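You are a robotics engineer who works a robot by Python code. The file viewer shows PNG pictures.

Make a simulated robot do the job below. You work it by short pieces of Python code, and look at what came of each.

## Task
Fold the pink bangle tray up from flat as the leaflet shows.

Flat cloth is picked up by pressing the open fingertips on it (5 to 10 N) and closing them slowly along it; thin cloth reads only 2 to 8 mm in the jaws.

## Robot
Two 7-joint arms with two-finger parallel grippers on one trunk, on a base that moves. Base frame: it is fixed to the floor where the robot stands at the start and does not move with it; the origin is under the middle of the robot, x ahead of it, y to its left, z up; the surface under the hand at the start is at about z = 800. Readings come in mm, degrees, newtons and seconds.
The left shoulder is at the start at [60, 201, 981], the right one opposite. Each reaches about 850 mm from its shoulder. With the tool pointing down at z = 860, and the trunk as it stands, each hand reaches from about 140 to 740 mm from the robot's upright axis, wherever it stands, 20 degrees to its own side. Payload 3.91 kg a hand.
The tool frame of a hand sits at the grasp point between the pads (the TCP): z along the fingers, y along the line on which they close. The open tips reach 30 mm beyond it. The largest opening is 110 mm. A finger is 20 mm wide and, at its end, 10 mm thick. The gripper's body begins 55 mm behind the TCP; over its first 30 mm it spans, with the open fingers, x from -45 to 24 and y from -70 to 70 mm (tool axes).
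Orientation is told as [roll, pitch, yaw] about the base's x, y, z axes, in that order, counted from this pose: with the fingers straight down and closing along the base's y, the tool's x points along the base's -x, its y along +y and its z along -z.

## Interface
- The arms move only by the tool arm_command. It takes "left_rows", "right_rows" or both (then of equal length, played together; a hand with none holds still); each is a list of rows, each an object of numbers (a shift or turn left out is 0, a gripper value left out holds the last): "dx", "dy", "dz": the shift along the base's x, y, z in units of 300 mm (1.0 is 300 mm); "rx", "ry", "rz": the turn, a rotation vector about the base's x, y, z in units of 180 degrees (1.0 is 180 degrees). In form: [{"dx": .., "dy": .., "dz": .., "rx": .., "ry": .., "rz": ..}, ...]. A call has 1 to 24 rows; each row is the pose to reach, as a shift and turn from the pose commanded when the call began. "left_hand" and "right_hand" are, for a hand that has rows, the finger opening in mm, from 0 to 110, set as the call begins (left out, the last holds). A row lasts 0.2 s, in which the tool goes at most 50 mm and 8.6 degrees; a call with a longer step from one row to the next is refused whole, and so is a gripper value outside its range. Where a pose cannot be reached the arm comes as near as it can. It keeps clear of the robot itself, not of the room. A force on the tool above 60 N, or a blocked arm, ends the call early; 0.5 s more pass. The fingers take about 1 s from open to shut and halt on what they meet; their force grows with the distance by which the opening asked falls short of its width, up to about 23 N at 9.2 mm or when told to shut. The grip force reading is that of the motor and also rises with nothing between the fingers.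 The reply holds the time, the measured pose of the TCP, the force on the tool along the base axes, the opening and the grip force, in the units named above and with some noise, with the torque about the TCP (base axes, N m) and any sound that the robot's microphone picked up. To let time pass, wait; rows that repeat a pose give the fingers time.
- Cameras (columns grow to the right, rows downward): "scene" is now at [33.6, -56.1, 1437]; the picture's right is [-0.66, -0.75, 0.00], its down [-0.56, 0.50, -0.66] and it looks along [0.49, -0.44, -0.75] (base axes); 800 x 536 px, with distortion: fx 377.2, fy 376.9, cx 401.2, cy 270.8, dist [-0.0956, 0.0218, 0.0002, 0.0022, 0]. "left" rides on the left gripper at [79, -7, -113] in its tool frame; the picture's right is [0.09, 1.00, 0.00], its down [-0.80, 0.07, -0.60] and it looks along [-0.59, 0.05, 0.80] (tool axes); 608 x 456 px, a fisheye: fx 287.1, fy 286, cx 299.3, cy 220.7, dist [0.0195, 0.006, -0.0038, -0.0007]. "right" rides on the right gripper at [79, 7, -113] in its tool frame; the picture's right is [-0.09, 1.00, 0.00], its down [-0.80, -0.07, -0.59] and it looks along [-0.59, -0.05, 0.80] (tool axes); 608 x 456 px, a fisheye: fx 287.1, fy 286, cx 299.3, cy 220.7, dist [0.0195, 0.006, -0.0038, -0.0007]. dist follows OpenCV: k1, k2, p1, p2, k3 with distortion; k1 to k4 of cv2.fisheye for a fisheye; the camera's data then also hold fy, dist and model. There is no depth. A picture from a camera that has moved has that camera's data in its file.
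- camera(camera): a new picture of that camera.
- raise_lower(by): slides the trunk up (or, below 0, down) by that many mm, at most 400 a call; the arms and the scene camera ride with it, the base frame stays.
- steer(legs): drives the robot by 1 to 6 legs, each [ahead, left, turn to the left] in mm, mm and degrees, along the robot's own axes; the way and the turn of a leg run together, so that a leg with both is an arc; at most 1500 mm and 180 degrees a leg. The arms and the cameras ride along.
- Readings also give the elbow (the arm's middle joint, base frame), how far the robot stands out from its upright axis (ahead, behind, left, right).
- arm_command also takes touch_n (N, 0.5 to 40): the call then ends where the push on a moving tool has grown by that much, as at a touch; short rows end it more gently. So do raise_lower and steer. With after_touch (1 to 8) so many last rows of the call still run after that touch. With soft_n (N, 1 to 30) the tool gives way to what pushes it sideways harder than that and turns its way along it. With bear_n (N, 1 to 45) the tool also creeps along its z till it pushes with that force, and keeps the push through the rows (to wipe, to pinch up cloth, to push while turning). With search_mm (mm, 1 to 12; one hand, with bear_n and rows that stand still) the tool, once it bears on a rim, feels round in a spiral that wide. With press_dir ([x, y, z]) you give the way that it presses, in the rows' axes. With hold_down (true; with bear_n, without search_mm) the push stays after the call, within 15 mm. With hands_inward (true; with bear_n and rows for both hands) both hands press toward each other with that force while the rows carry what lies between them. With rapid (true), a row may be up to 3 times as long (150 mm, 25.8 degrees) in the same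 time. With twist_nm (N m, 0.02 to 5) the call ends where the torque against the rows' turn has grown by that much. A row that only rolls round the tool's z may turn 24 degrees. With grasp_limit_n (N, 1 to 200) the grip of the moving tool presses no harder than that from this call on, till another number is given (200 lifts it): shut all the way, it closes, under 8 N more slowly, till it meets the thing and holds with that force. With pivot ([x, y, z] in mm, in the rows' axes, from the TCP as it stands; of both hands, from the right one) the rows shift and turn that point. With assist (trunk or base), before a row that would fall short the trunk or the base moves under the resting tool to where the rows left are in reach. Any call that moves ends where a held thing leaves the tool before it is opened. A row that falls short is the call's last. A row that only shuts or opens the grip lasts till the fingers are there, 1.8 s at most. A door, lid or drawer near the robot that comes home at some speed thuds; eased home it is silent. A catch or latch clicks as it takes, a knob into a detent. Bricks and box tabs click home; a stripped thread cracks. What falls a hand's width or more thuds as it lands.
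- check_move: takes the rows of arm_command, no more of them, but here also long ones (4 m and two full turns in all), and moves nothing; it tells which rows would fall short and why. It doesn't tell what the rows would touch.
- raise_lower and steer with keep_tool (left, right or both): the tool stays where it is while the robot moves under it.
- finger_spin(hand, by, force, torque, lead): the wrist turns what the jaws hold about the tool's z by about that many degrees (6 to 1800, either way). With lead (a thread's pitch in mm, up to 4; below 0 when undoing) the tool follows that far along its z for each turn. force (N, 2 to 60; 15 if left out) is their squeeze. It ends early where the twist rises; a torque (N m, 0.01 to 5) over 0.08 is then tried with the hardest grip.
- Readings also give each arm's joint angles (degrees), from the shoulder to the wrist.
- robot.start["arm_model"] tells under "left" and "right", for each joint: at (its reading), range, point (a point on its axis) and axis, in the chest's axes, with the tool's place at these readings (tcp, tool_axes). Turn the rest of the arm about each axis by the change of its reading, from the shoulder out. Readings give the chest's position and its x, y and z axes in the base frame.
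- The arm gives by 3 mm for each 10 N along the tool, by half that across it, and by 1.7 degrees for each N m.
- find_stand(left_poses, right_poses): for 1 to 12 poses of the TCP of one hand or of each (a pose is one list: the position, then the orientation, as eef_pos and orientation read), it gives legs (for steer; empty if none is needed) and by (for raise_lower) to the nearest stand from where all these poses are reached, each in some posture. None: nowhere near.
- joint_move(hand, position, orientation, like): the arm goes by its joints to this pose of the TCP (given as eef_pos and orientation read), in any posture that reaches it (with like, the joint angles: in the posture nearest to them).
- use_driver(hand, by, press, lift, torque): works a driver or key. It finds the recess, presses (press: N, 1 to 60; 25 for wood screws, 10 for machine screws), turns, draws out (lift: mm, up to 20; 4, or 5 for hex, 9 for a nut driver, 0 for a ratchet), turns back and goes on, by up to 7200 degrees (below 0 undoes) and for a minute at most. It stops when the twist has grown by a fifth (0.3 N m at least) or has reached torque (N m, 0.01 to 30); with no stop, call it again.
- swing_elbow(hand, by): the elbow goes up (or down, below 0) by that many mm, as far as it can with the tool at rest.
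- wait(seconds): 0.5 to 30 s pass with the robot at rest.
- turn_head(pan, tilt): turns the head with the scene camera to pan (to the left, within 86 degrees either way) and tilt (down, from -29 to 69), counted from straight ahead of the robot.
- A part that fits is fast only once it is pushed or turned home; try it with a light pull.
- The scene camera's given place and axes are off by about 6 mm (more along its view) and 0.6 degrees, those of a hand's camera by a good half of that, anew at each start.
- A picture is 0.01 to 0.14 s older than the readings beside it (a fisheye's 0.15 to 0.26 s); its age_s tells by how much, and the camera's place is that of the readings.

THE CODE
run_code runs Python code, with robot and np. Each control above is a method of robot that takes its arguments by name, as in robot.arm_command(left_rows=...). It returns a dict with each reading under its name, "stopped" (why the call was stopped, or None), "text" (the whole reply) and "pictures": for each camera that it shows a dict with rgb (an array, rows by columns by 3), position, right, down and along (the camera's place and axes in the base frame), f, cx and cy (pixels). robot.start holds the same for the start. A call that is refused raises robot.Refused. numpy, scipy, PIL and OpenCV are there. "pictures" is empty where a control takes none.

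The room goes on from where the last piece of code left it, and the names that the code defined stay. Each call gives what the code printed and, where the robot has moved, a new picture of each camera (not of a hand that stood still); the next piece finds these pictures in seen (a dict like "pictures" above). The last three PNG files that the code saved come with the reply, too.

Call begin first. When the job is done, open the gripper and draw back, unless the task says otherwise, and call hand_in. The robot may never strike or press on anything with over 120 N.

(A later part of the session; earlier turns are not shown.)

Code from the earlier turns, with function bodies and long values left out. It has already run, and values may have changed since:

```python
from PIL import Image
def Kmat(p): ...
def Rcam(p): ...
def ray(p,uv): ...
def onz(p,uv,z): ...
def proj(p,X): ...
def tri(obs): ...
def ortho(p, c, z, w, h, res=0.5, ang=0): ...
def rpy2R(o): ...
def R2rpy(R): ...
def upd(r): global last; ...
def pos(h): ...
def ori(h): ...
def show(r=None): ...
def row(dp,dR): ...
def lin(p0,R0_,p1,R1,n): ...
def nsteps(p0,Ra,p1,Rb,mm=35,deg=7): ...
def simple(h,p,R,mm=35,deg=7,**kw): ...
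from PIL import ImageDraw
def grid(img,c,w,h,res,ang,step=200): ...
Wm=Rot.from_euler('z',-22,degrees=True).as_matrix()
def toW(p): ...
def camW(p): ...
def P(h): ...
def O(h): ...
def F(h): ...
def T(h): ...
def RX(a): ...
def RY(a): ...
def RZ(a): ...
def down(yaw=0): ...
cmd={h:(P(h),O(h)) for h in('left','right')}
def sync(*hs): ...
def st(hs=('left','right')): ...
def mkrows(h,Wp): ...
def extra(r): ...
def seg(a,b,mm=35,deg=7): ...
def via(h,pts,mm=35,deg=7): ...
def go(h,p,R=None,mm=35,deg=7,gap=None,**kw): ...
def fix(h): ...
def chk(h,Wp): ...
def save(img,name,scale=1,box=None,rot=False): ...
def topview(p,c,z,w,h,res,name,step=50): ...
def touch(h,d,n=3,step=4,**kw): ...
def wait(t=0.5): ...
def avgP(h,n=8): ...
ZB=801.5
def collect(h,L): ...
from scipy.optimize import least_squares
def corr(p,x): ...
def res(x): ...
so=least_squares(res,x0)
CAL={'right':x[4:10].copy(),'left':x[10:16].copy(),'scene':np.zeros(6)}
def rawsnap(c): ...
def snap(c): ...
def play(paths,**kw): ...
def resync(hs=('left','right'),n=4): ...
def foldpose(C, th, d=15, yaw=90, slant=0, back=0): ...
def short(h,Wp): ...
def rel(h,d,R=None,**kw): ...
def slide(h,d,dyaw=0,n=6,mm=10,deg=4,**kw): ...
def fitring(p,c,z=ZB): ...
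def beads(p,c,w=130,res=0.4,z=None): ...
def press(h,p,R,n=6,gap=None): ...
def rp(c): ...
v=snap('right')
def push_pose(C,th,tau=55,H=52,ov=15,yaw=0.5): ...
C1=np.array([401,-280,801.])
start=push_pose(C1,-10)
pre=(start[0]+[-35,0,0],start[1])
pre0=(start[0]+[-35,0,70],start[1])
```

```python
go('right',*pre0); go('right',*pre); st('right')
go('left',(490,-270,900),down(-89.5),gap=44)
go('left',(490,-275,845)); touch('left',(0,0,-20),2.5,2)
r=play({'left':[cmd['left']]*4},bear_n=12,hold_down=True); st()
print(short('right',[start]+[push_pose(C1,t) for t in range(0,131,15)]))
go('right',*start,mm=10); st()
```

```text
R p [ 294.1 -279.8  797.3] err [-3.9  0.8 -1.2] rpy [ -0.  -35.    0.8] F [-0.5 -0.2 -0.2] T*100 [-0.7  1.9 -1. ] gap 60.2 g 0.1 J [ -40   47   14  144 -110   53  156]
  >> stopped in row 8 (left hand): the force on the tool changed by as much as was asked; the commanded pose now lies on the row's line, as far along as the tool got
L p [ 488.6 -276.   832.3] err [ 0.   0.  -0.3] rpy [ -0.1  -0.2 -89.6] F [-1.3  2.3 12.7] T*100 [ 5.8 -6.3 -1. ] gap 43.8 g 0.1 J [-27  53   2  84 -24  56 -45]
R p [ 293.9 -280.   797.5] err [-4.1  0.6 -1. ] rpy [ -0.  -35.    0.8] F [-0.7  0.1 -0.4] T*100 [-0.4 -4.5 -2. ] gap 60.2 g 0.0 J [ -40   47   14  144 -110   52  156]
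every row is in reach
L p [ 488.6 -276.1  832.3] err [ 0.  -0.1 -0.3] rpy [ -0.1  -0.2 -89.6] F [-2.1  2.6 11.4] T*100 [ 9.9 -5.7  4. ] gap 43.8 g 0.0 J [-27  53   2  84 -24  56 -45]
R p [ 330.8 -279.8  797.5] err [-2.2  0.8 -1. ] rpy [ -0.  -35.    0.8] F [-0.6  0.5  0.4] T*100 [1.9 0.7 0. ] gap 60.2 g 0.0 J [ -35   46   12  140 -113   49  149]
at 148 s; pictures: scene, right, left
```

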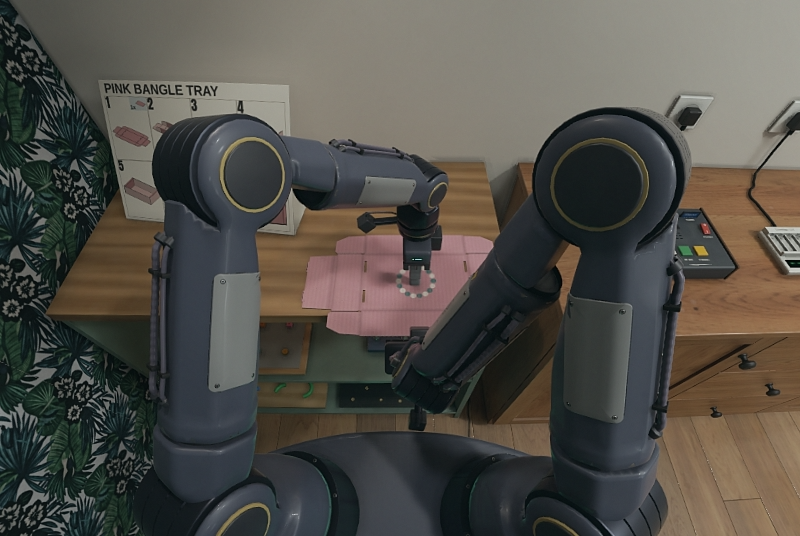

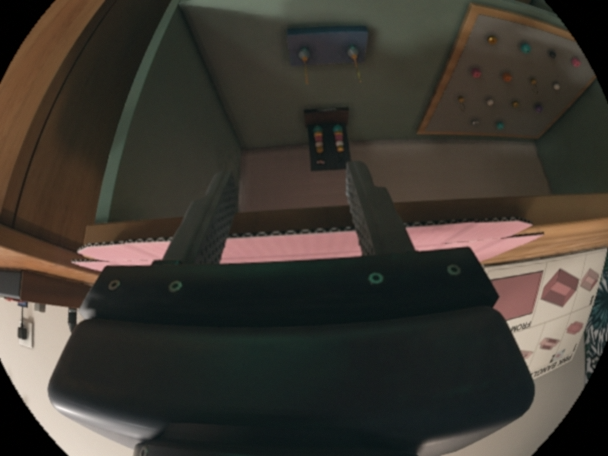

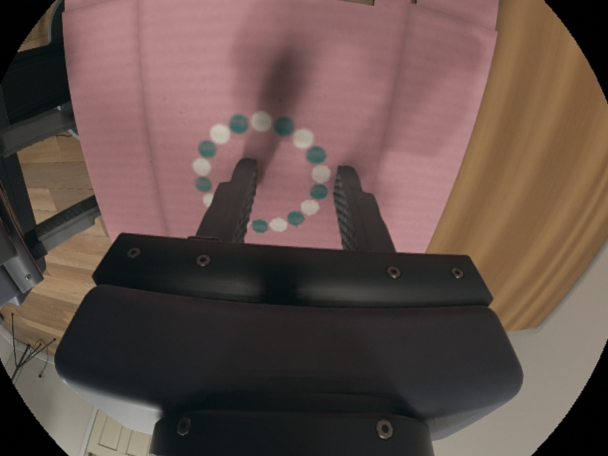

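```python
cmd['right']=(cmd['right'][0]+[-2.5,0.7,-1],cmd['right'][1])
for a,b in((-10,20),(20,40),(40,60)):
    r=play({'right':[push_pose(C1,t) for t in np.arange(a+4,b+0.1,4 if b-a==20 else 3.25)]+[push_pose(C1,b)]*3}); st('right'); print('   mean',np.array(r.get('right_mean force'))@Wm, F('left'))
```

```text
R p [ 334.2 -281.1  825.6] err [-1.1 -0.5  0.3] rpy [  0.  -34.8   0.7] F [-3.6  0.5 -3.7] T*100 [ 0.9  5.8 -4. ] gap 60.2 g 0.1 J [ -36   39   12  139 -104   46  140]
   mean [-4.4 -0.6 -3.6] [ 0.3  2.  11.9]
R p [ 341.9 -280.4  841.3] err [-2.4  0.1  0.3] rpy [  0.  -34.7   0.7] F [-4.1 -0.2 -2.8] T*100 [ 2.7 11.9 -7. ] gap 60.2 g 0.1 J [-35  35  12 138 -99  44 133]
   mean [-4.3  0.1 -3.4] [ 1.5  1.1 11.7]
R p [ 354.8 -281.2  853.6] err [-2.3 -0.8  1.7] rpy [  0.  -34.7   0.7] F [-5.3 -0.6 -2.1] T*100 [ 1.8 11.5 -3. ] gap 60.2 g 0.1 J [-34  33  12 136 -96  43 127]
   mean [-6.  -0.4 -1.7] [ 1.8  1.9 11.6]
at 154 s; pictures: scene, right
```

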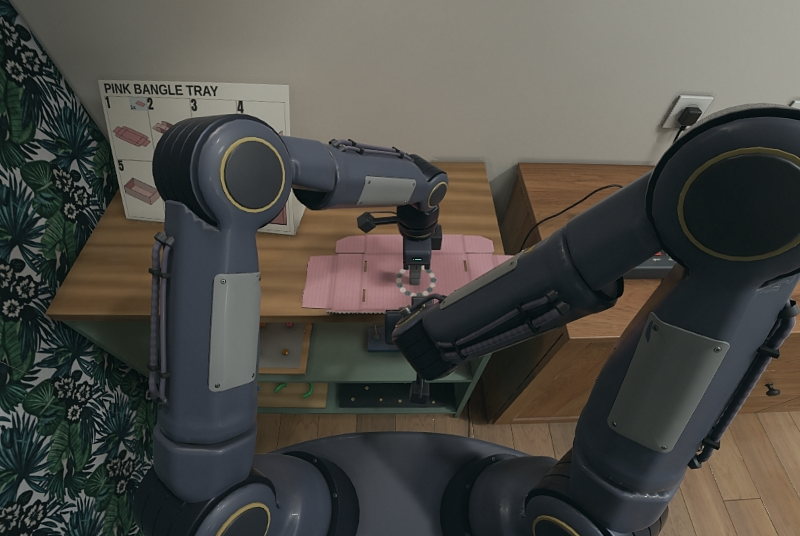

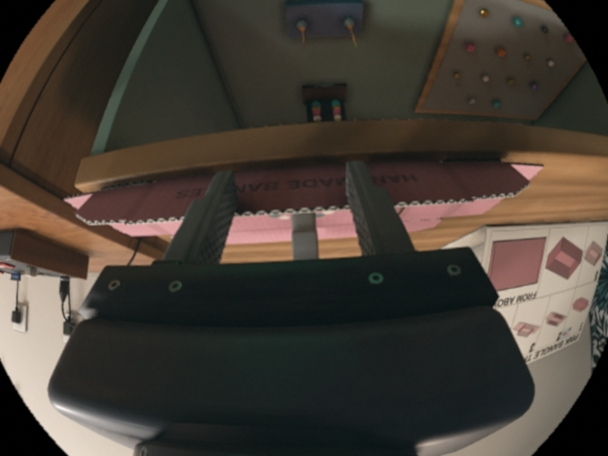

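```python
def mf(r,h): 
    m=r.get(h+'_mean force'); return None if m is None else np.array(m)@Wm
r=play({'left':[cmd['left']]*3},bear_n=18,hold_down=True); st('left')
for a,b in((60,90),(90,110)):
    r=play({'right':[push_pose(C1,t) for t in np.arange(a+5,b+0.1,5)]+[push_pose(C1,b)]*3}); st('right'); print('   mean',mf(r,'right'), F('left'))
vA=snap('left'); print(fitring(vA,(467,-280)))
for t in (100,90,80,70,60):
    r=play({'right':[push_pose(C1,t+5)]+[push_pose(C1,t)]*4}); print(t,P('right'),'mean',mf(r,'right'))
vB=snap('left')
save(np.hstack([vA['rgb'],vB['rgb']]),'a.png',1.3)
```

```text
L p [ 490.1 -277.1  833.4] err [ 1.5 -1.1  0.8] rpy [  0.1  -0.3 -89.4] F [ 1.3  2.4 18.2] T*100 [12.1  4.9  5. ] gap 43.8 g 0.0 J [-27  53   2  83 -24  56 -45]
R p [ 373.6 -280.3  857.5] err [-2.  -0.   0.7] rpy [  0.  -34.7   0.7] F [-5.9  0.1 -1.1] T*100 [ 1.1 13.4 -4. ] gap 60.2 g 0.0 J [-32  32  11 133 -94  41 122]
   mean [-5.3  0.3 -0.8] [ 1.8  2.9 17.8]
R p [ 386.2 -280.   856.7] err [-2.   0.1  2.1] rpy [  0.  -34.8   0.6] F [-4.1 -0.6  1.2] T*100 [ 1.7  3.9 -6. ] gap 60.2 g 0.1 J [-31  34  10 131 -95  41 121]
   mean [-5.1 -0.8  1.3] [ 0.9  2.5 18.1]
(array([ 469.9, -279.9]), np.float64(0.8742133414714535), 13, np.float64(0.5921363299588975))
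100 [ 379.8 -279.4  856.6] mean [-3.5 -0.4  0.4]
90 [ 375.7 -281.4  858.3] mean [-1.7 -0.   0. ]
80 [ 368.5 -282.4  856.7] mean [-0.8  0.1 -0.3]
70 [ 362.7 -281.2  854.3] mean [-0.1 -0.   0.2]
60 [ 356.3 -281.4  852.3] mean [ 0.4 -0.3 -0.1]
at 164 s; pictures: scene, a.png
```

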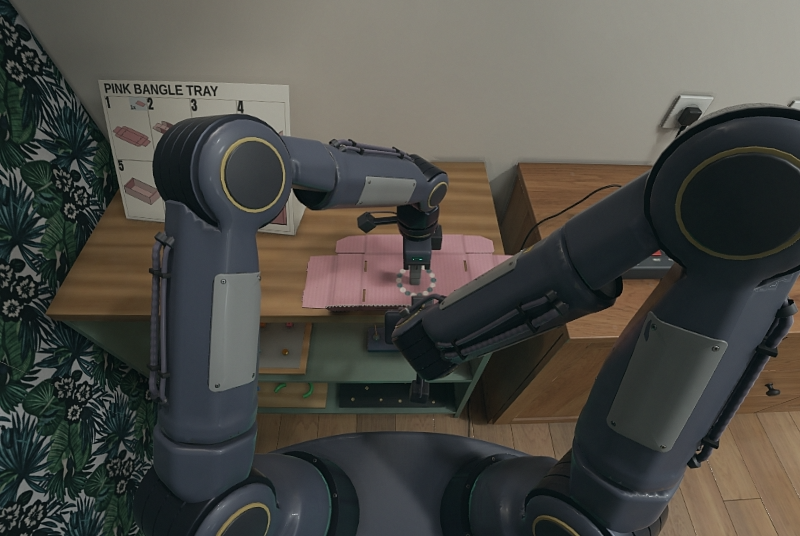

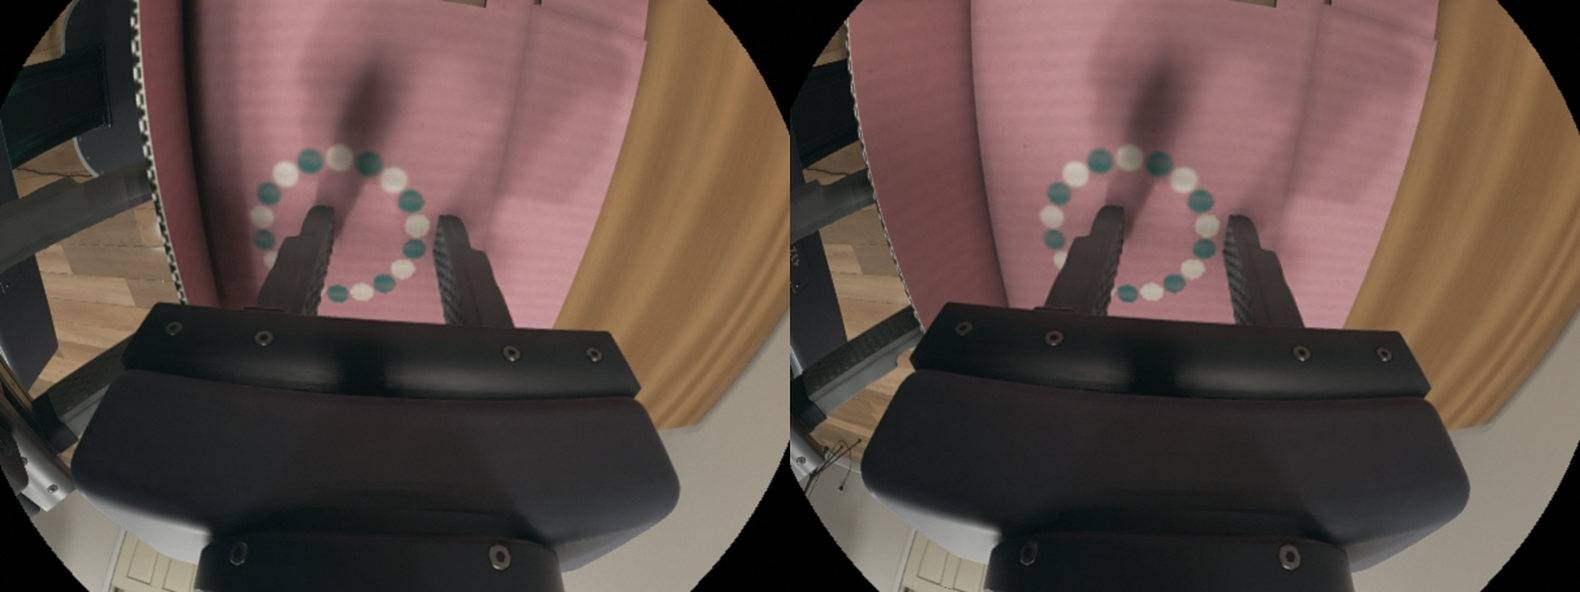

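```python
ZB=802.8
so=least_squares(res,so.x); x=so.x; CAL['right']=x[4:10].copy(); CAL['left']=x[10:16].copy(); print(x[:16],np.sqrt(np.mean(so.fun**2)))
# tray frame: x across (side walls at x=+-66.6), y along (ends at y=+-108); z=0 is the card's mid plane
HB,HL,HE=66.6,108.,104.7
def panels(A):
    out={}
    out['base']=np.array([[-HB,-HL,0],[HB,-HL,0],[HB,HL,0],[-HB,HL,0]])
    for sx,nm in((-1,'N'),(1,'F')):
        t=np.radians(A.get(nm,0)); w=np.array([sx*np.cos(t),0,np.sin(t)]); n=np.array([-sx*np.sin(t),0,np.cos(t)]); o=np.array([sx*HB,0,0])
        ey=np.array([0,1.,0])
        out[nm]=np.array([o-HE*ey,o+HE*ey,o+HE*ey+52*w,o-HE*ey+52*w])
        for sy,e in((1,'L'),(-1,'R')):
            u=np.radians(A.get(nm+e,0)); d=sy*ey*np.cos(u)+n*np.sin(u); q=o+sy*HE*ey
            out[nm+e]=np.array([q+a*d+b*w for a,b in((0,3),(58,3),(62.5,7),(62.5,35),(37,48),(0,50))])
    for sy,e in((1,'L'),(-1,'R')):
        ex=np.array([1.,0,0]); o=np.array([0,sy*HL,0.]); t=0
        for nm,l,w0,w1 in((e,53.2,67.7,67.7),(e+'s',6.5,63.5,63.5),(e+'i',51,63.3,61)):
            t+=np.radians(A.get(nm,0)); d=np.array([0,sy*np.cos(t),np.sin(t)]); o2=o+l*d
            out[nm]=np.array([o-w0*ex,o+w0*ex,o2+w1*ex,o2-w1*ex]); o=o2
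        for k in(-1,1): out[e+'t%d'%k]=np.array([o+(k*35-12)*ex,o+(k*35+12)*ex,o+(k*35+11)*ex+3*d,o+(k*35-11)*ex+3*d])
        for k in(-1,1): out[e+'slot%d'%k]=np.array([[k*35+a,sy*101.5+b,1.4] for a,b in((-13.5,-2.3),(13.5,-2.3),(13.5,2.3),(-13.5,2.3))])
    a=np.radians(10+20*np.arange(18)); out['ring']=np.c_[34.55*np.cos(a),34.55*np.sin(a),np.full(18,1.4)]
    return out
TP=[469.,-280.,0.7]; ANG={}
def t2w(X,tp=None):
    tp=TP if tp is None else tp
    return np.array(X,float)@RZ(tp[2]).T+[tp[0],tp[1],801.4]
def overlay(p,A=None,tp=None,scale=2,box=None):
    A=ANG if A is None else A
    im=Image.fromarray(p['rgb']); im=im.resize((int(im.width*scale),int(im.height*scale)),Image.LANCZOS); d=ImageDraw.Draw(im)
    for nm,poly in panels(A).items():
        Q=t2w(poly,tp)
        for a,b in zip(Q,np.roll(Q,-1,0)):
            L=np.linspace(a,b,max(2,int(np.linalg.norm(a-b)/3)))
            ok=((L-p['position'])@p['along'])>5
            for u in ((proj(p,L)+0.5)*scale)[ok]: d.ellipse([u[0]-.7,u[1]-.7,u[0]+.7,u[1]+.7],fill=(0,255,255) if len(nm)!=2 else (255,255,0))
    if box: im=im.crop([int(b*scale) for b in box])
    return np.array(im)
def edge_angle(p,uv,o,ax,w0,n0,r):
    # fold angles at which the edge (radius r from hinge o,ax) passes through pixel uv
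    d=ray(p,uv)[0]; c=np.array(p['position'])-o
    c2=np.array([c@w0,c@n0]); d2=np.array([d@w0,d@n0]); a=d2@d2;b=2*c2@d2;cc=c2@c2-r*r; D=b*b-4*a*cc
    if D<0: return None
    return [round(float(np.degrees(np.arctan2(*(c2+t*d2)[::-1]))),1) for t in((-b-D**.5)/2/a,(-b+D**.5)/2/a)]
def side_angle(p,uv,nm):
    sx=-1 if nm=='N' else 1; Rm=RZ(TP[2])
    return edge_angle(p,uv,t2w([sx*HB,0,0]),Rm[:,1],sx*Rm[:,0],Rm[:,2],52)
print(side_angle(vA,(142/1.3,100/1.3),'N'),side_angle(vB,((853-790.4)/1.3,100/1.3),'N'))
vB=snap('left'); f=fitring(vB,(469,-280)); print(f); TP=[*f[0],f[1]]
save(overlay(vB,{'N':75}),'a.png')
```

```text
[ 580.4 -293.9   11.6   34.5    4.     1.6    5.8   -0.4   -0.2    0.2    2.2    5.6    1.4   -0.9    0.1   -0.2] 0.9907644088879136
[106.6, -36.1] [67.6, 24.9]
(array([ 469.7, -279.9]), np.float64(0.913285213789319), 15, np.float64(0.6109111242479415))
at 164 s; pictures: a.png
```

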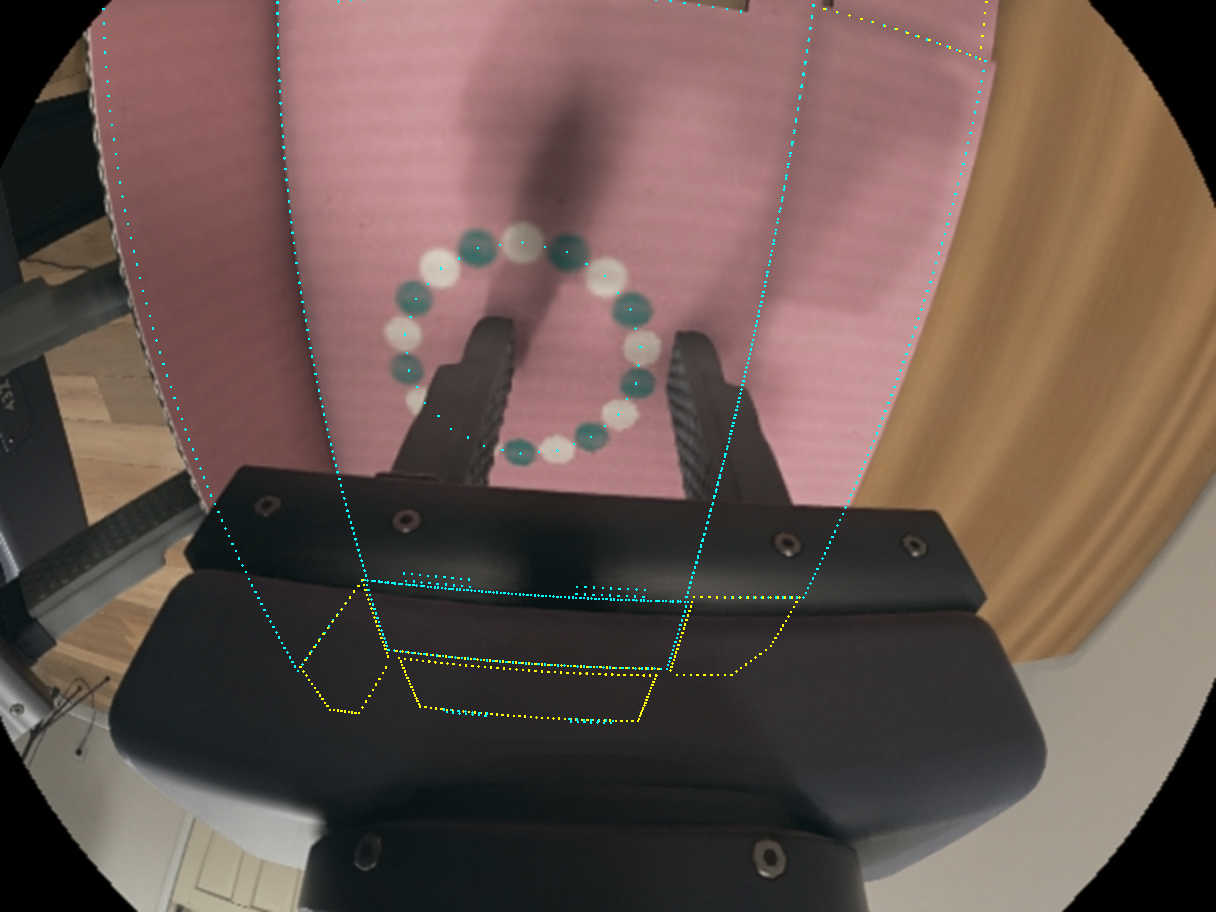

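```python
C1=np.array([403,-280,801.4])
print(short('right',[push_pose(C1,t) for t in range(70,136,5)]))
r=play({'right':[push_pose(C1,t) for t in np.arange(65,130.1,5)]+[push_pose(C1,130)]*3}); st(); print('   mean',mf(r,'right'))
vA=snap('left')
r=play({'right':[push_pose(C1,t) for t in np.arange(125,69,-5)]+[push_pose(C1,70)]*3}); wait(1)
vB=snap('left')
save(np.hstack([overlay(vA,{'N':128},box=(0,0,304,300),scale=2.5),overlay(vB,{'N':90},box=(0,0,304,300),scale=2.5)]),'a.png')
```

```text
every row is in reach
L p [ 490.2 -277.3  833.4] err [ 1.6 -1.3  0.8] rpy [  0.1  -0.3 -89.4] F [ 1.9  2.2 18.9] T*100 [8.5 0.2 2. ] gap 43.8 g 0.1 J [-27  53   2  83 -24  56 -45]
R p [ 399.8 -281.1  849.3] err [-1.6 -1.1  0.7] rpy [  0.  -35.1   0.7] F [-4.2 -1.6  4.4] T*100 [ 0.6 -4.1 -5. ] gap 60.2 g 0.0 J [-30  35  10 129 -97  40 121]
   mean [-4.8 -2.2  4.7]
at 172 s; pictures: scene, right, a.png
```

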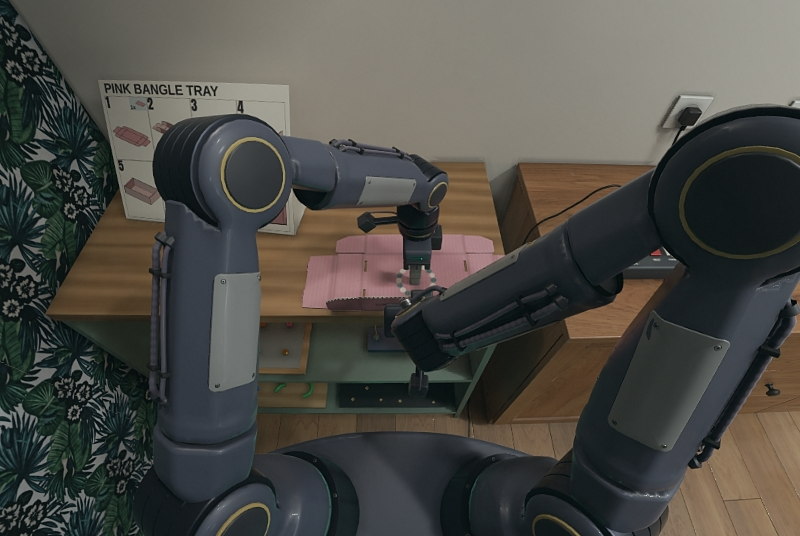

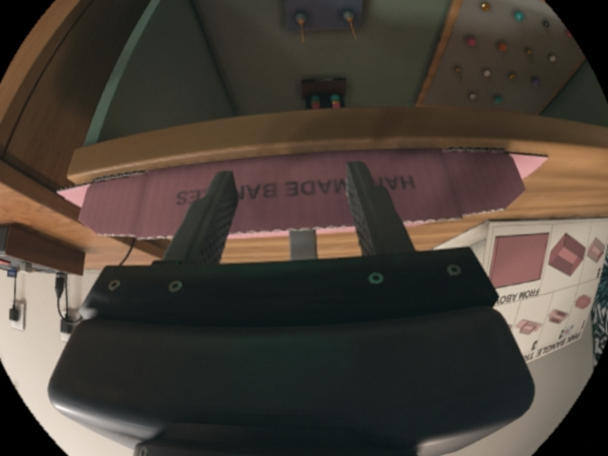

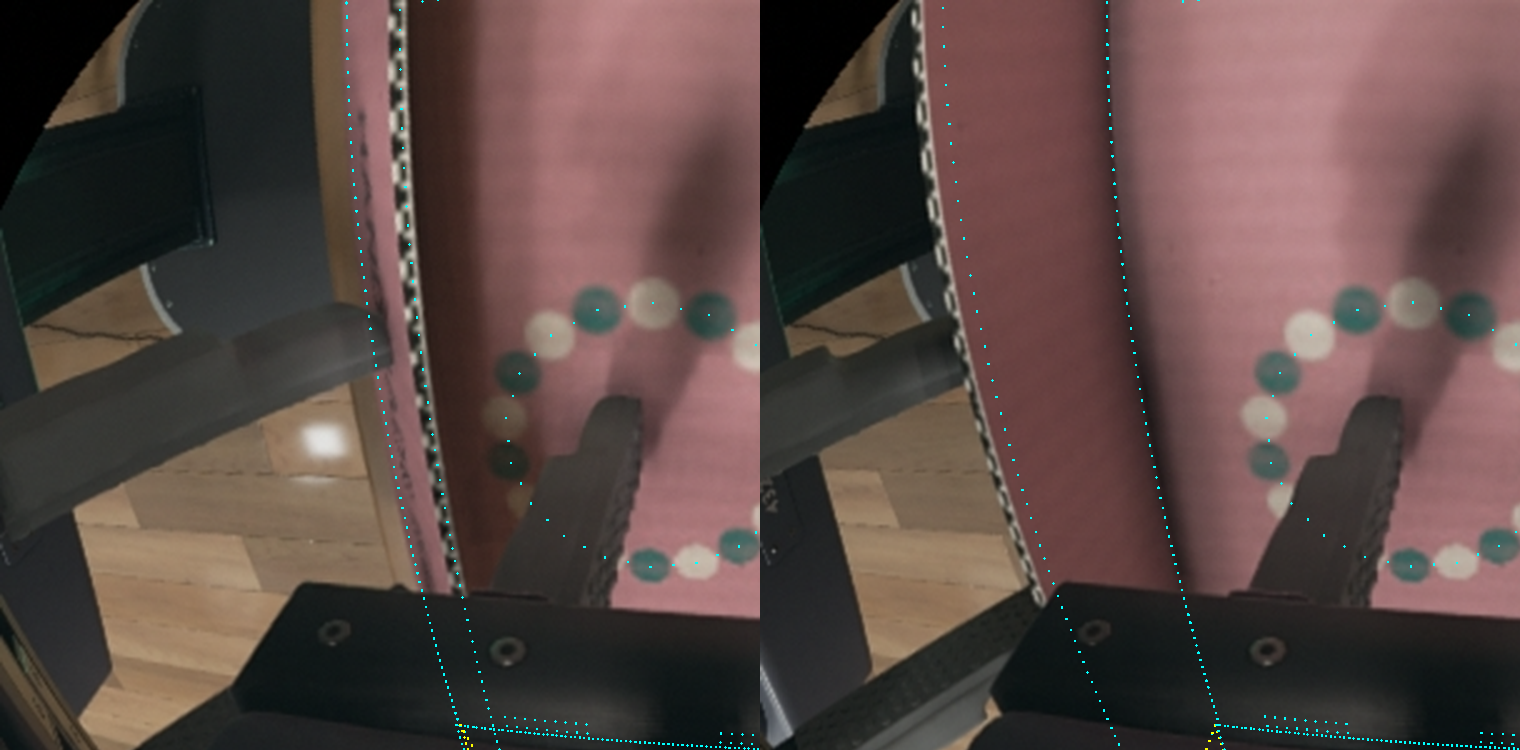

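```python
print(side_angle(vB,((928-760)/2.5,150/2.5),'N'))
r=play({'right':[push_pose(C1,t) for t in np.arange(75,135.1,5)]+[push_pose(C1,135)]*3}); st(); print('   mean',mf(r,'right'))
vA=snap('left')
r=play({'right':[push_pose(C1,t) for t in np.arange(130,69,-5)]+[push_pose(C1,70)]*3}); wait(1)
vB=snap('left')
save(np.hstack([overlay(vA,{'N':132},box=(0,0,304,300),scale=2.5),overlay(vB,{'N':90},box=(0,0,304,300),scale=2.5)]),'a.png')
```

```text
[84.4, 0.6]
L p [ 490.2 -277.3  833.4] err [ 1.6 -1.3  0.8] rpy [  0.1  -0.3 -89.4] F [ 2.1  2.6 19.4] T*100 [11.9  2.6  5. ] gap 43.8 g 0.1 J [-27  53   2  83 -24  56 -45]
R p [ 402.4 -280.   849.5] err [-1.4  0.   3.1] rpy [ -0.1 -35.1   0.8] F [-4.2  0.2  4.8] T*100 [-0.9 -5.8 -7. ] gap 60.2 g 0.0 J [-30  36  10 129 -98  40 121]
   mean [-4.3  0.6  4.8]
at 179 s; pictures: scene, a.png
```

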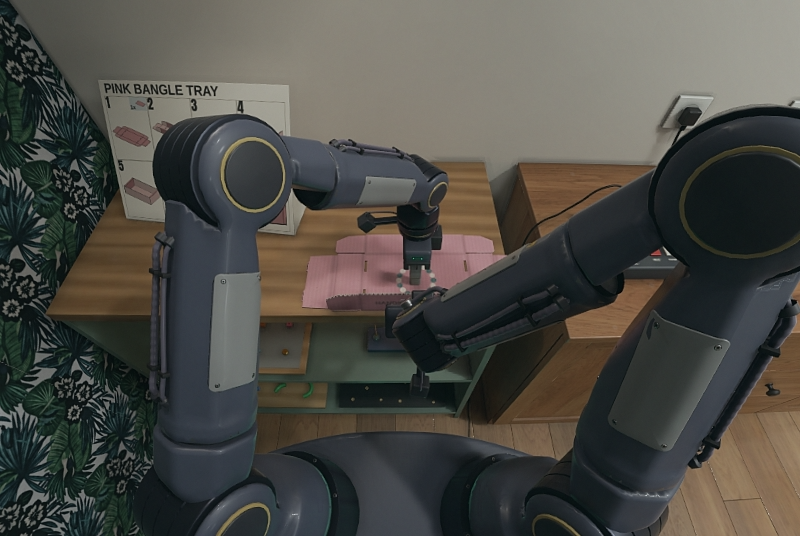

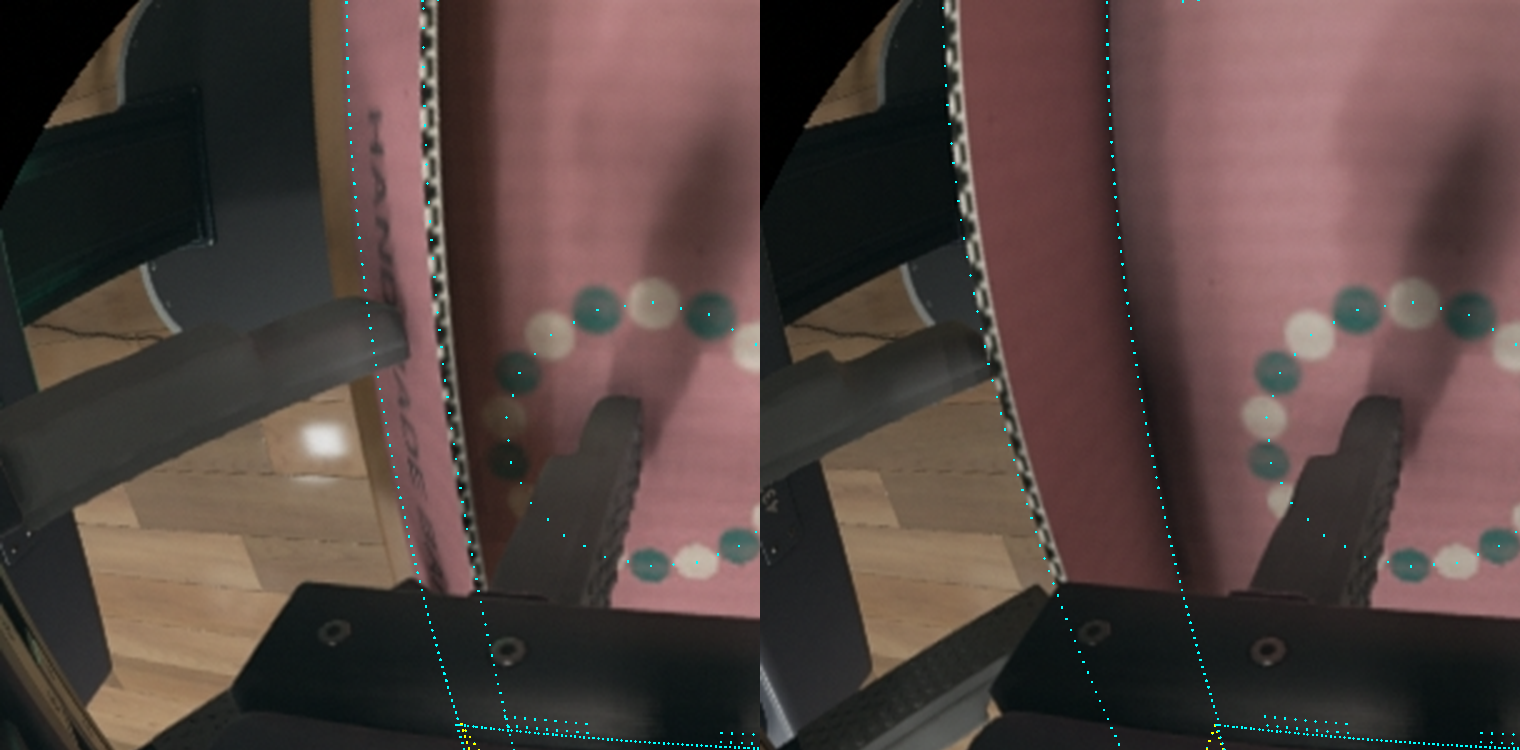

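```python
ANG={'N':91}
rel('right',(-20,0,50)); go('right',(380,-400,930),down(30))
rel('left',(0,0,90),mm=20); go('left',(400,-40,1000),down(-60))
def tray_grip(tp,loc,yaw,z):
    p=t2w([loc[0],loc[1],0],tp); p[2]=z
    return (p,down(tp[2]+yaw))
g=tray_grip(TP,(-HB+0.5,0),90,900)
go('right',*g,gap=36); resync('right',1); go('right',*g); st()
v=snap('right'); f=fitring(v,TP[:2]); print(f)
save(overlay(v),'a.png')
path=[tray_grip(TP,(-HB+.5,0),90,850)]+[tray_grip([565,-280,a],(-HB+.5,0),90,853) for a in range(0,-181,-30)]+[tray_grip([469,-280,-179.4],(-HB+.5,0),90,853)]
print(short('right',path))
```

```text
L p [402.9 -37.8 989.5] err [  2.9   2.2 -10.5] rpy [  0.2  -0.3 -59.8] F [ 0.7 -0.1  0.6] T*100 [-2.2  0.2  4. ] gap 44.2 g 0.1 J [-16  10  -6 104 -20  70 -42]
R p [ 404.2 -282.4  899.4] err [ 0.7 -1.5 -0.6] rpy [ 0.1 -0.1 91.2] F [ 0.5 -0.7  0. ] T*100 [0.9 0.4 2. ] gap 35.9 g 0.0 J [ -8  36  30 104 -38  63 -33]
(array([ 470.3, -280.6]), np.float64(0.6023326135159357), 9, np.float64(0.5981207579094487))
right hand would fall short: row 8, 9 (row 8: joint 7 at its end (1 is at the shoulder); short by 6.0 mm and 56.0 degrees; another posture of the arm reaches the last pose; with assist the robot looks for a place from which the rows are in reach)
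at 190 s; pictures: scene, right, left, a.png
```

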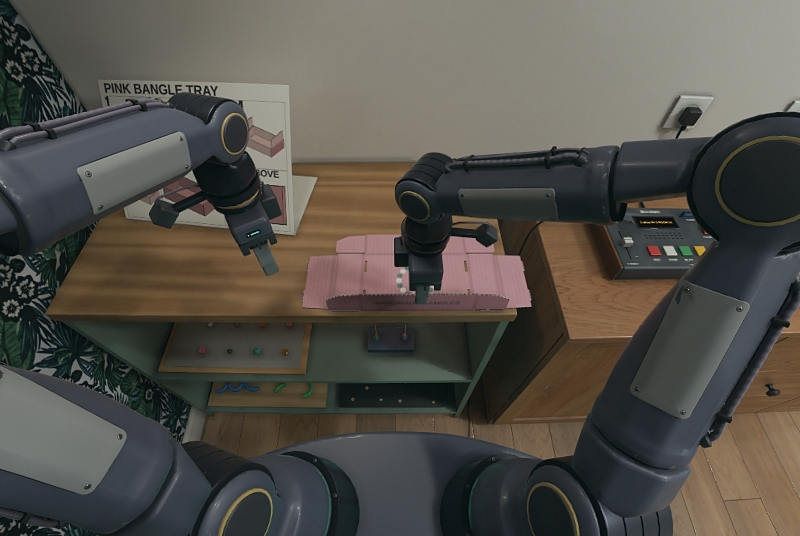

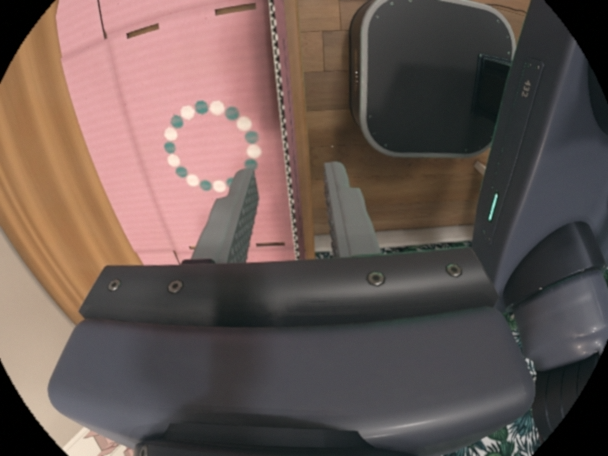

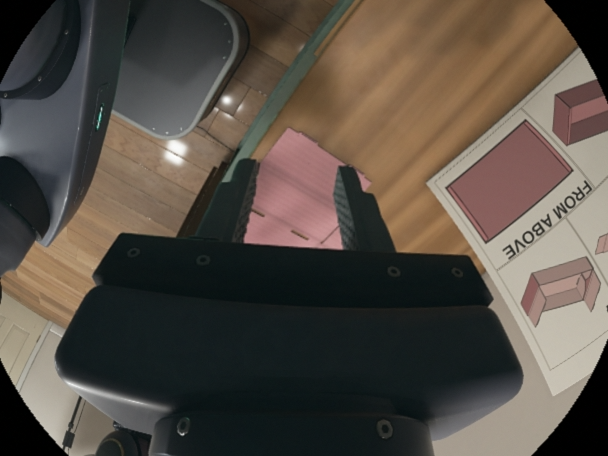

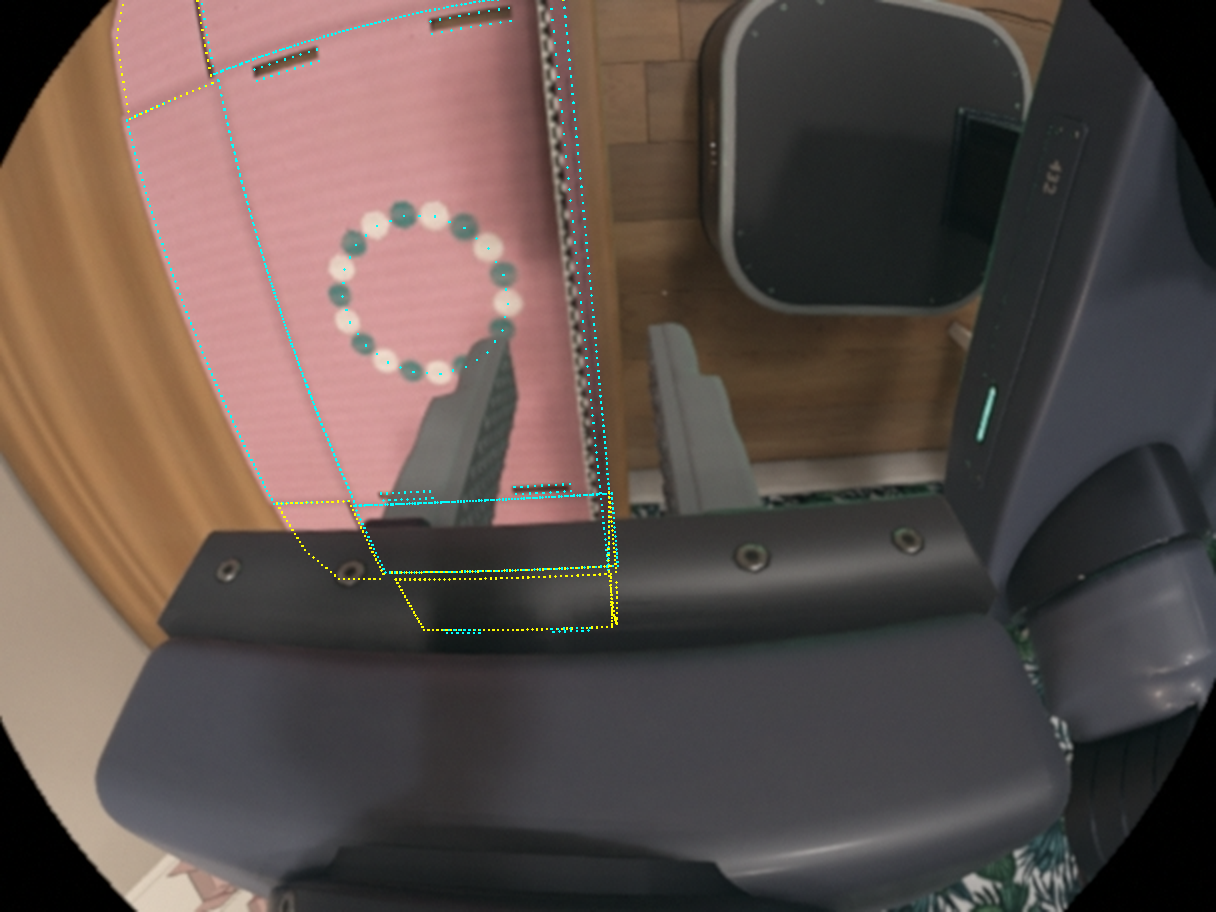

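```python
cmd['left']=(P('left'),O('left'))
print(side_angle(v,(556/2,150/2),'N'))
TP=[470,-280.3,0.7]
go('right',*tray_grip(TP,(-HB+1,0),90,848),mm=15)
play({'right':[cmd['right']]*6},right_hand=0,grasp_limit_n=15); st('right')
def carry(h,tps,loc,yaw,z,mm=15,deg=5):
    Wp=[];a=cmd[h]
    for tp in tps:
        b=tray_grip(tp,loc,yaw,z); Wp+=seg(a,b,mm,deg); a=b
    return play({h:Wp})
carry('right',[TP,[565,-282,0]],(-HB+1,0),90,850.5); st('right')
carry('right',[[565,-282,a] for a in range(-5,-46,-5)],(-HB+1,0),90,850.5); st('right')
```

```text
[93.5, -102.6]
R p [ 403.6 -283.3  849.2] err [-0.8 -2.2  1.2] rpy [-0.1  0.1 90.8] F [ 0.1 -1.1  0.3] T*100 [4.1 0.6 0. ] gap 2.4 g 14.6 J [ -8  40  26 107 -43  55 -29]
R p [ 499.7 -284.8  850.1] err [ 0.3 -2.8 -0.4] rpy [ 0.1  0.  90.2] F [-0.2 -0.1 -1.1] T*100 [0.2 2.2 4. ] gap 2.4 g 14.7 J [ -7  50  25  87 -42  64 -40]
R p [ 518.9 -237.9  850.3] err [ 0.3 -2.3 -0.2] rpy [ 0.2  0.3 45.3] F [-0.1  0.4  0.7] T*100 [ 1.1 -2.8  4. ] gap 2.4 g 14.5 J [-17  55  16  77 -35  64   2]
at 199 s; pictures: scene, right
```

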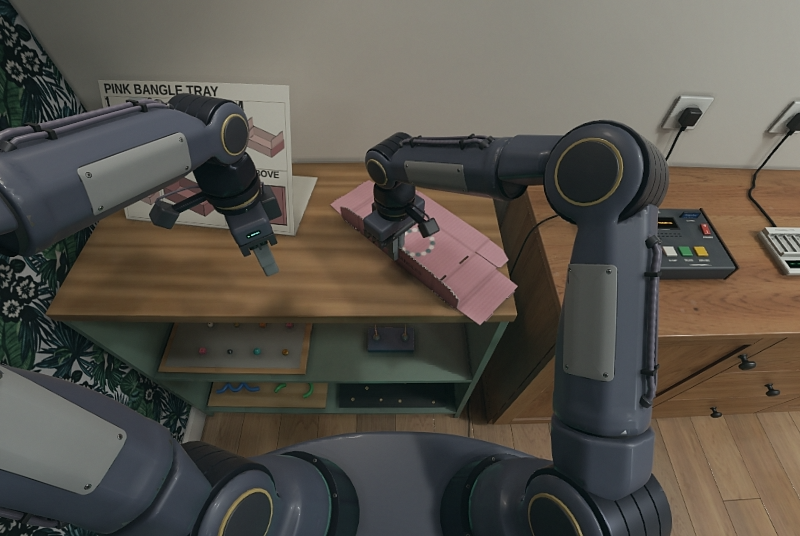

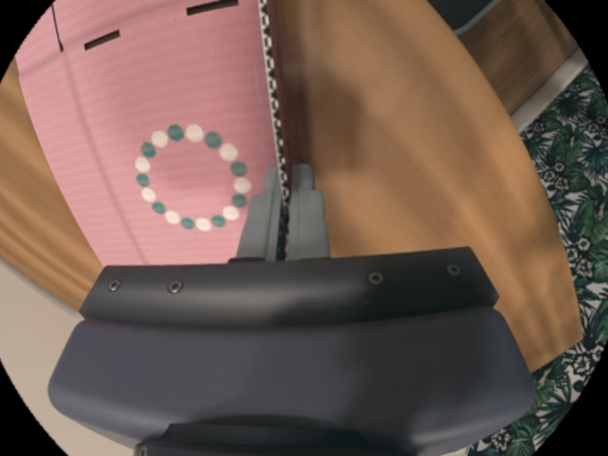

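```python
cmd['right']=(cmd['right'][0]+[0,-2.3,0],cmd['right'][1])
carry('right',[[565,-282,a] for a in range(-50,-181,-5)],(-HB+1,0),90,850.5); st('right')
carry('right',[[469,-280,-179.4]],(-HB+1,0),90,850.5); 
rel('right',(0,0,-2)); st('right')
play({'right':[cmd['right']]*4},right_hand=30)
rel('right',(0,0,55),mm=20); wait()
v=snap('right'); f=fitring(v,(469,-280)); print(f); TP=[*f[0],f[1]]; ANG={'F':92}
save(overlay(v),'a.png')
```

```text
R p [ 631.3 -281.8  851.1] err [0.7 0.2 0.6] rpy [ -0.2   0.  -90. ] F [ 0.1 -0.4 -0.6] T*100 [-1.1  2.8  2. ] gap 2.4 g 14.5 J [-22  66  -9  47 -11  73 111]
R p [ 535.6 -277.1  850.1] err [1.  2.2 1.6] rpy [ -0.3   0.1 -89.5] F [ 0.1 -0.5  1. ] T*100 [-8.9  0.7 -3. ] gap 2.4 g 14.1 J [-27  52  -9  78 -13  59 118]
(array([ 466.9, -280.5]), np.float64(0.4233656684923547), 9, np.float64(0.6132865101030163))
at 213 s; pictures: scene, right, a.png
```

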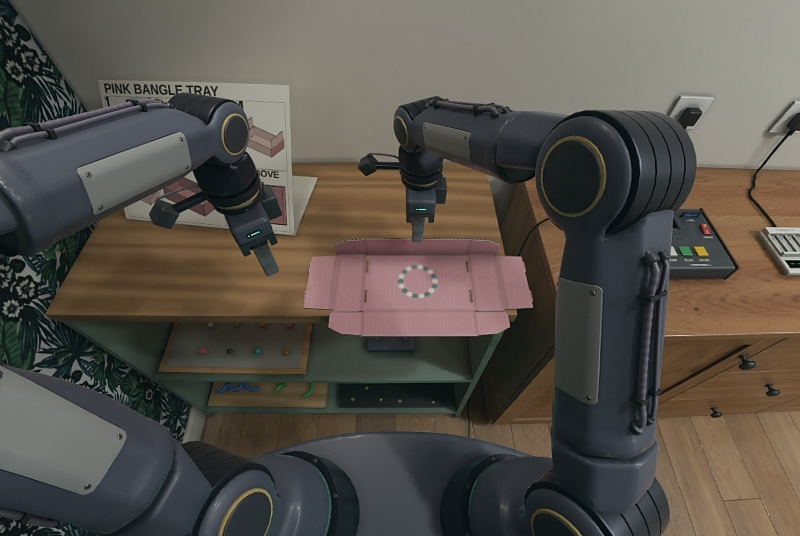

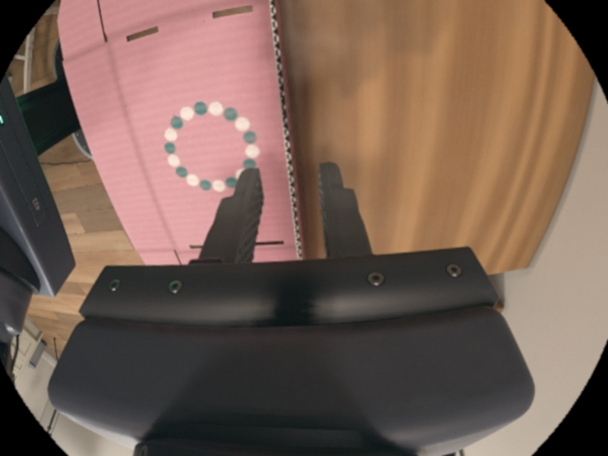

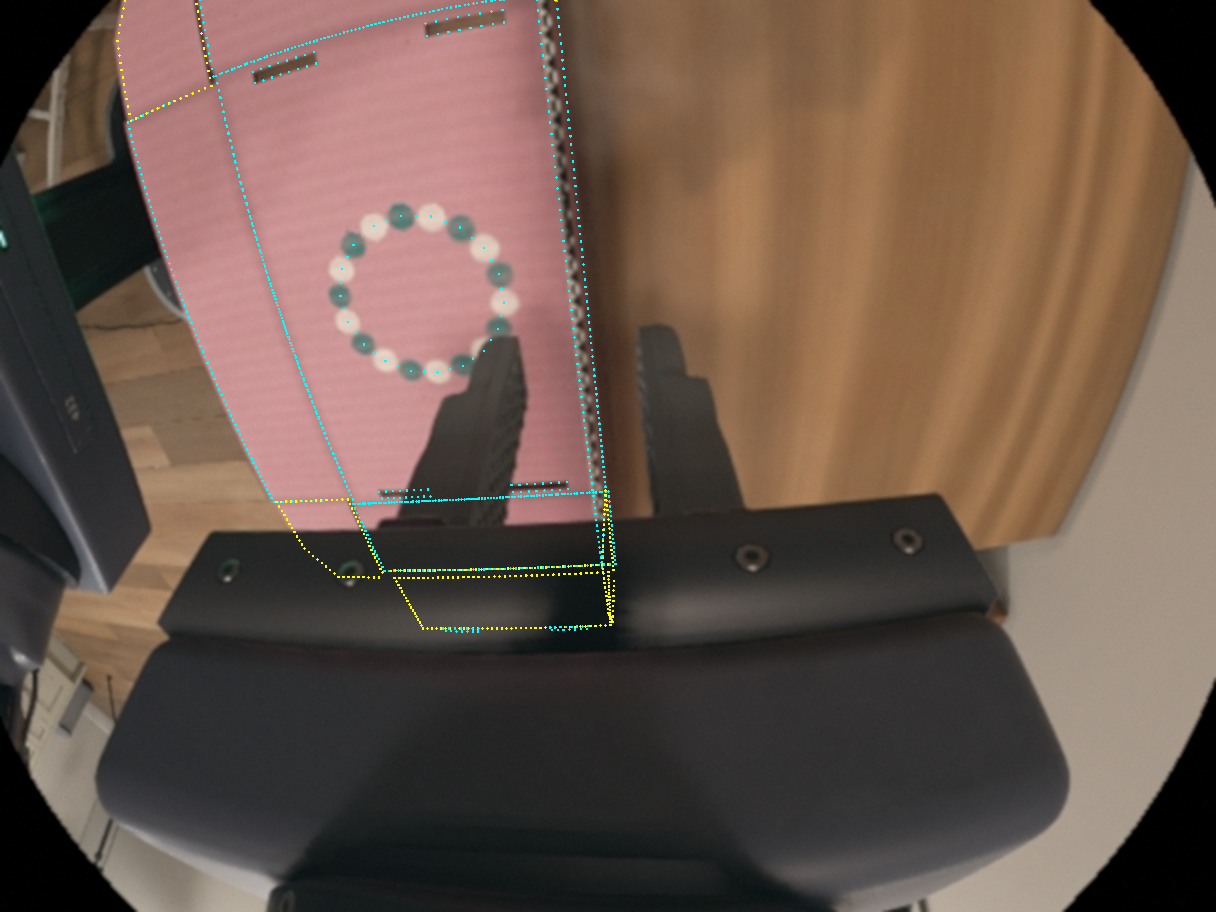

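```python
ANG={'F':90}
go('right',(400,-400,930),down(0),gap=60)
C1=np.array([400.5,-280,801.4])
start=push_pose(C1,-10); pre=(start[0]+[-30,0,0],start[1]); pre0=(start[0]+[-30,0,70],start[1])
go('right',*pre0); go('right',*pre); st('right')
go('left',(484,-272,920),down(-89.5),gap=44); st('left')
go('left',(484,-277,845),mm=20); touch('left',(0,0,-20),2.5,2)
r=play({'left':[cmd['left']]*4},bear_n=18,hold_down=True); 
go('right',*start,mm=10); st()
v=snap('left'); f=fitring(v,TP[:2]); print(f)
r=play({'right':[push_pose(C1,t) for t in np.arange(-6,60.1,3.3)]+[push_pose(C1,60)]*3}); st('right'); print('   mean',mf(r,'right'))
```

```text
R p [ 302.7 -279.6  801.8] err [0.2 1.  2.9] rpy [  0.1 -34.9   0.4] F [ 0.6 -0.5  0. ] T*100 [ 0.  0. -1.] gap 59.5 g 0.1 J [ -49   45    4  143 -110   44  158]
L p [ 479.7 -273.   922.9] err [-4.3 -1.   2.9] rpy [ -0.3   0.  -89.5] F [0.4 0.7 0.2] T*100 [-2. -3.  1.] gap 44.2 g 0.0 J [-29  44   6  81 -22  68 -45]
  >> stopped in row 9 (left hand): the force on the tool changed by as much as was asked; the commanded pose now lies on the row's line, as far along as the tool got
L p [ 480.5 -278.6  832.1] err [ 0.  -0.1 -0.3] rpy [ -0.    0.1 -89.5] F [-2.8  2.9 18. ] T*100 [ 8.1  6.5 -2. ] gap 43.8 g 0.0 J [-27  53   4  85 -25  55 -43]
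R p [ 332.9 -280.3  800.7] err [0.4 0.3 1.8] rpy [  0.2 -34.9   0.3] F [ 0.2  0.4 -0.6] T*100 [ 1.1 -2.8 -1. ] gap 59.5 g 0.1 J [ -45   44    1  139 -112   41  152]
(array([ 467.6, -281.7]), np.float64(0.6892798595335692), 13, np.float64(0.47361990219761907))
R p [ 355.3 -280.1  853.6] err [-1.3  0.3  1.3] rpy [  0.1 -34.5   0.4] F [-5.2 -0.2 -3.1] T*100 [-5.4 16.1  3. ] gap 59.5 g 0.1 J [-45  32   0 136 -94  37 128]
   mean [-5.9  0.1 -3. ]
at 232 s; pictures: scene, right, left
```

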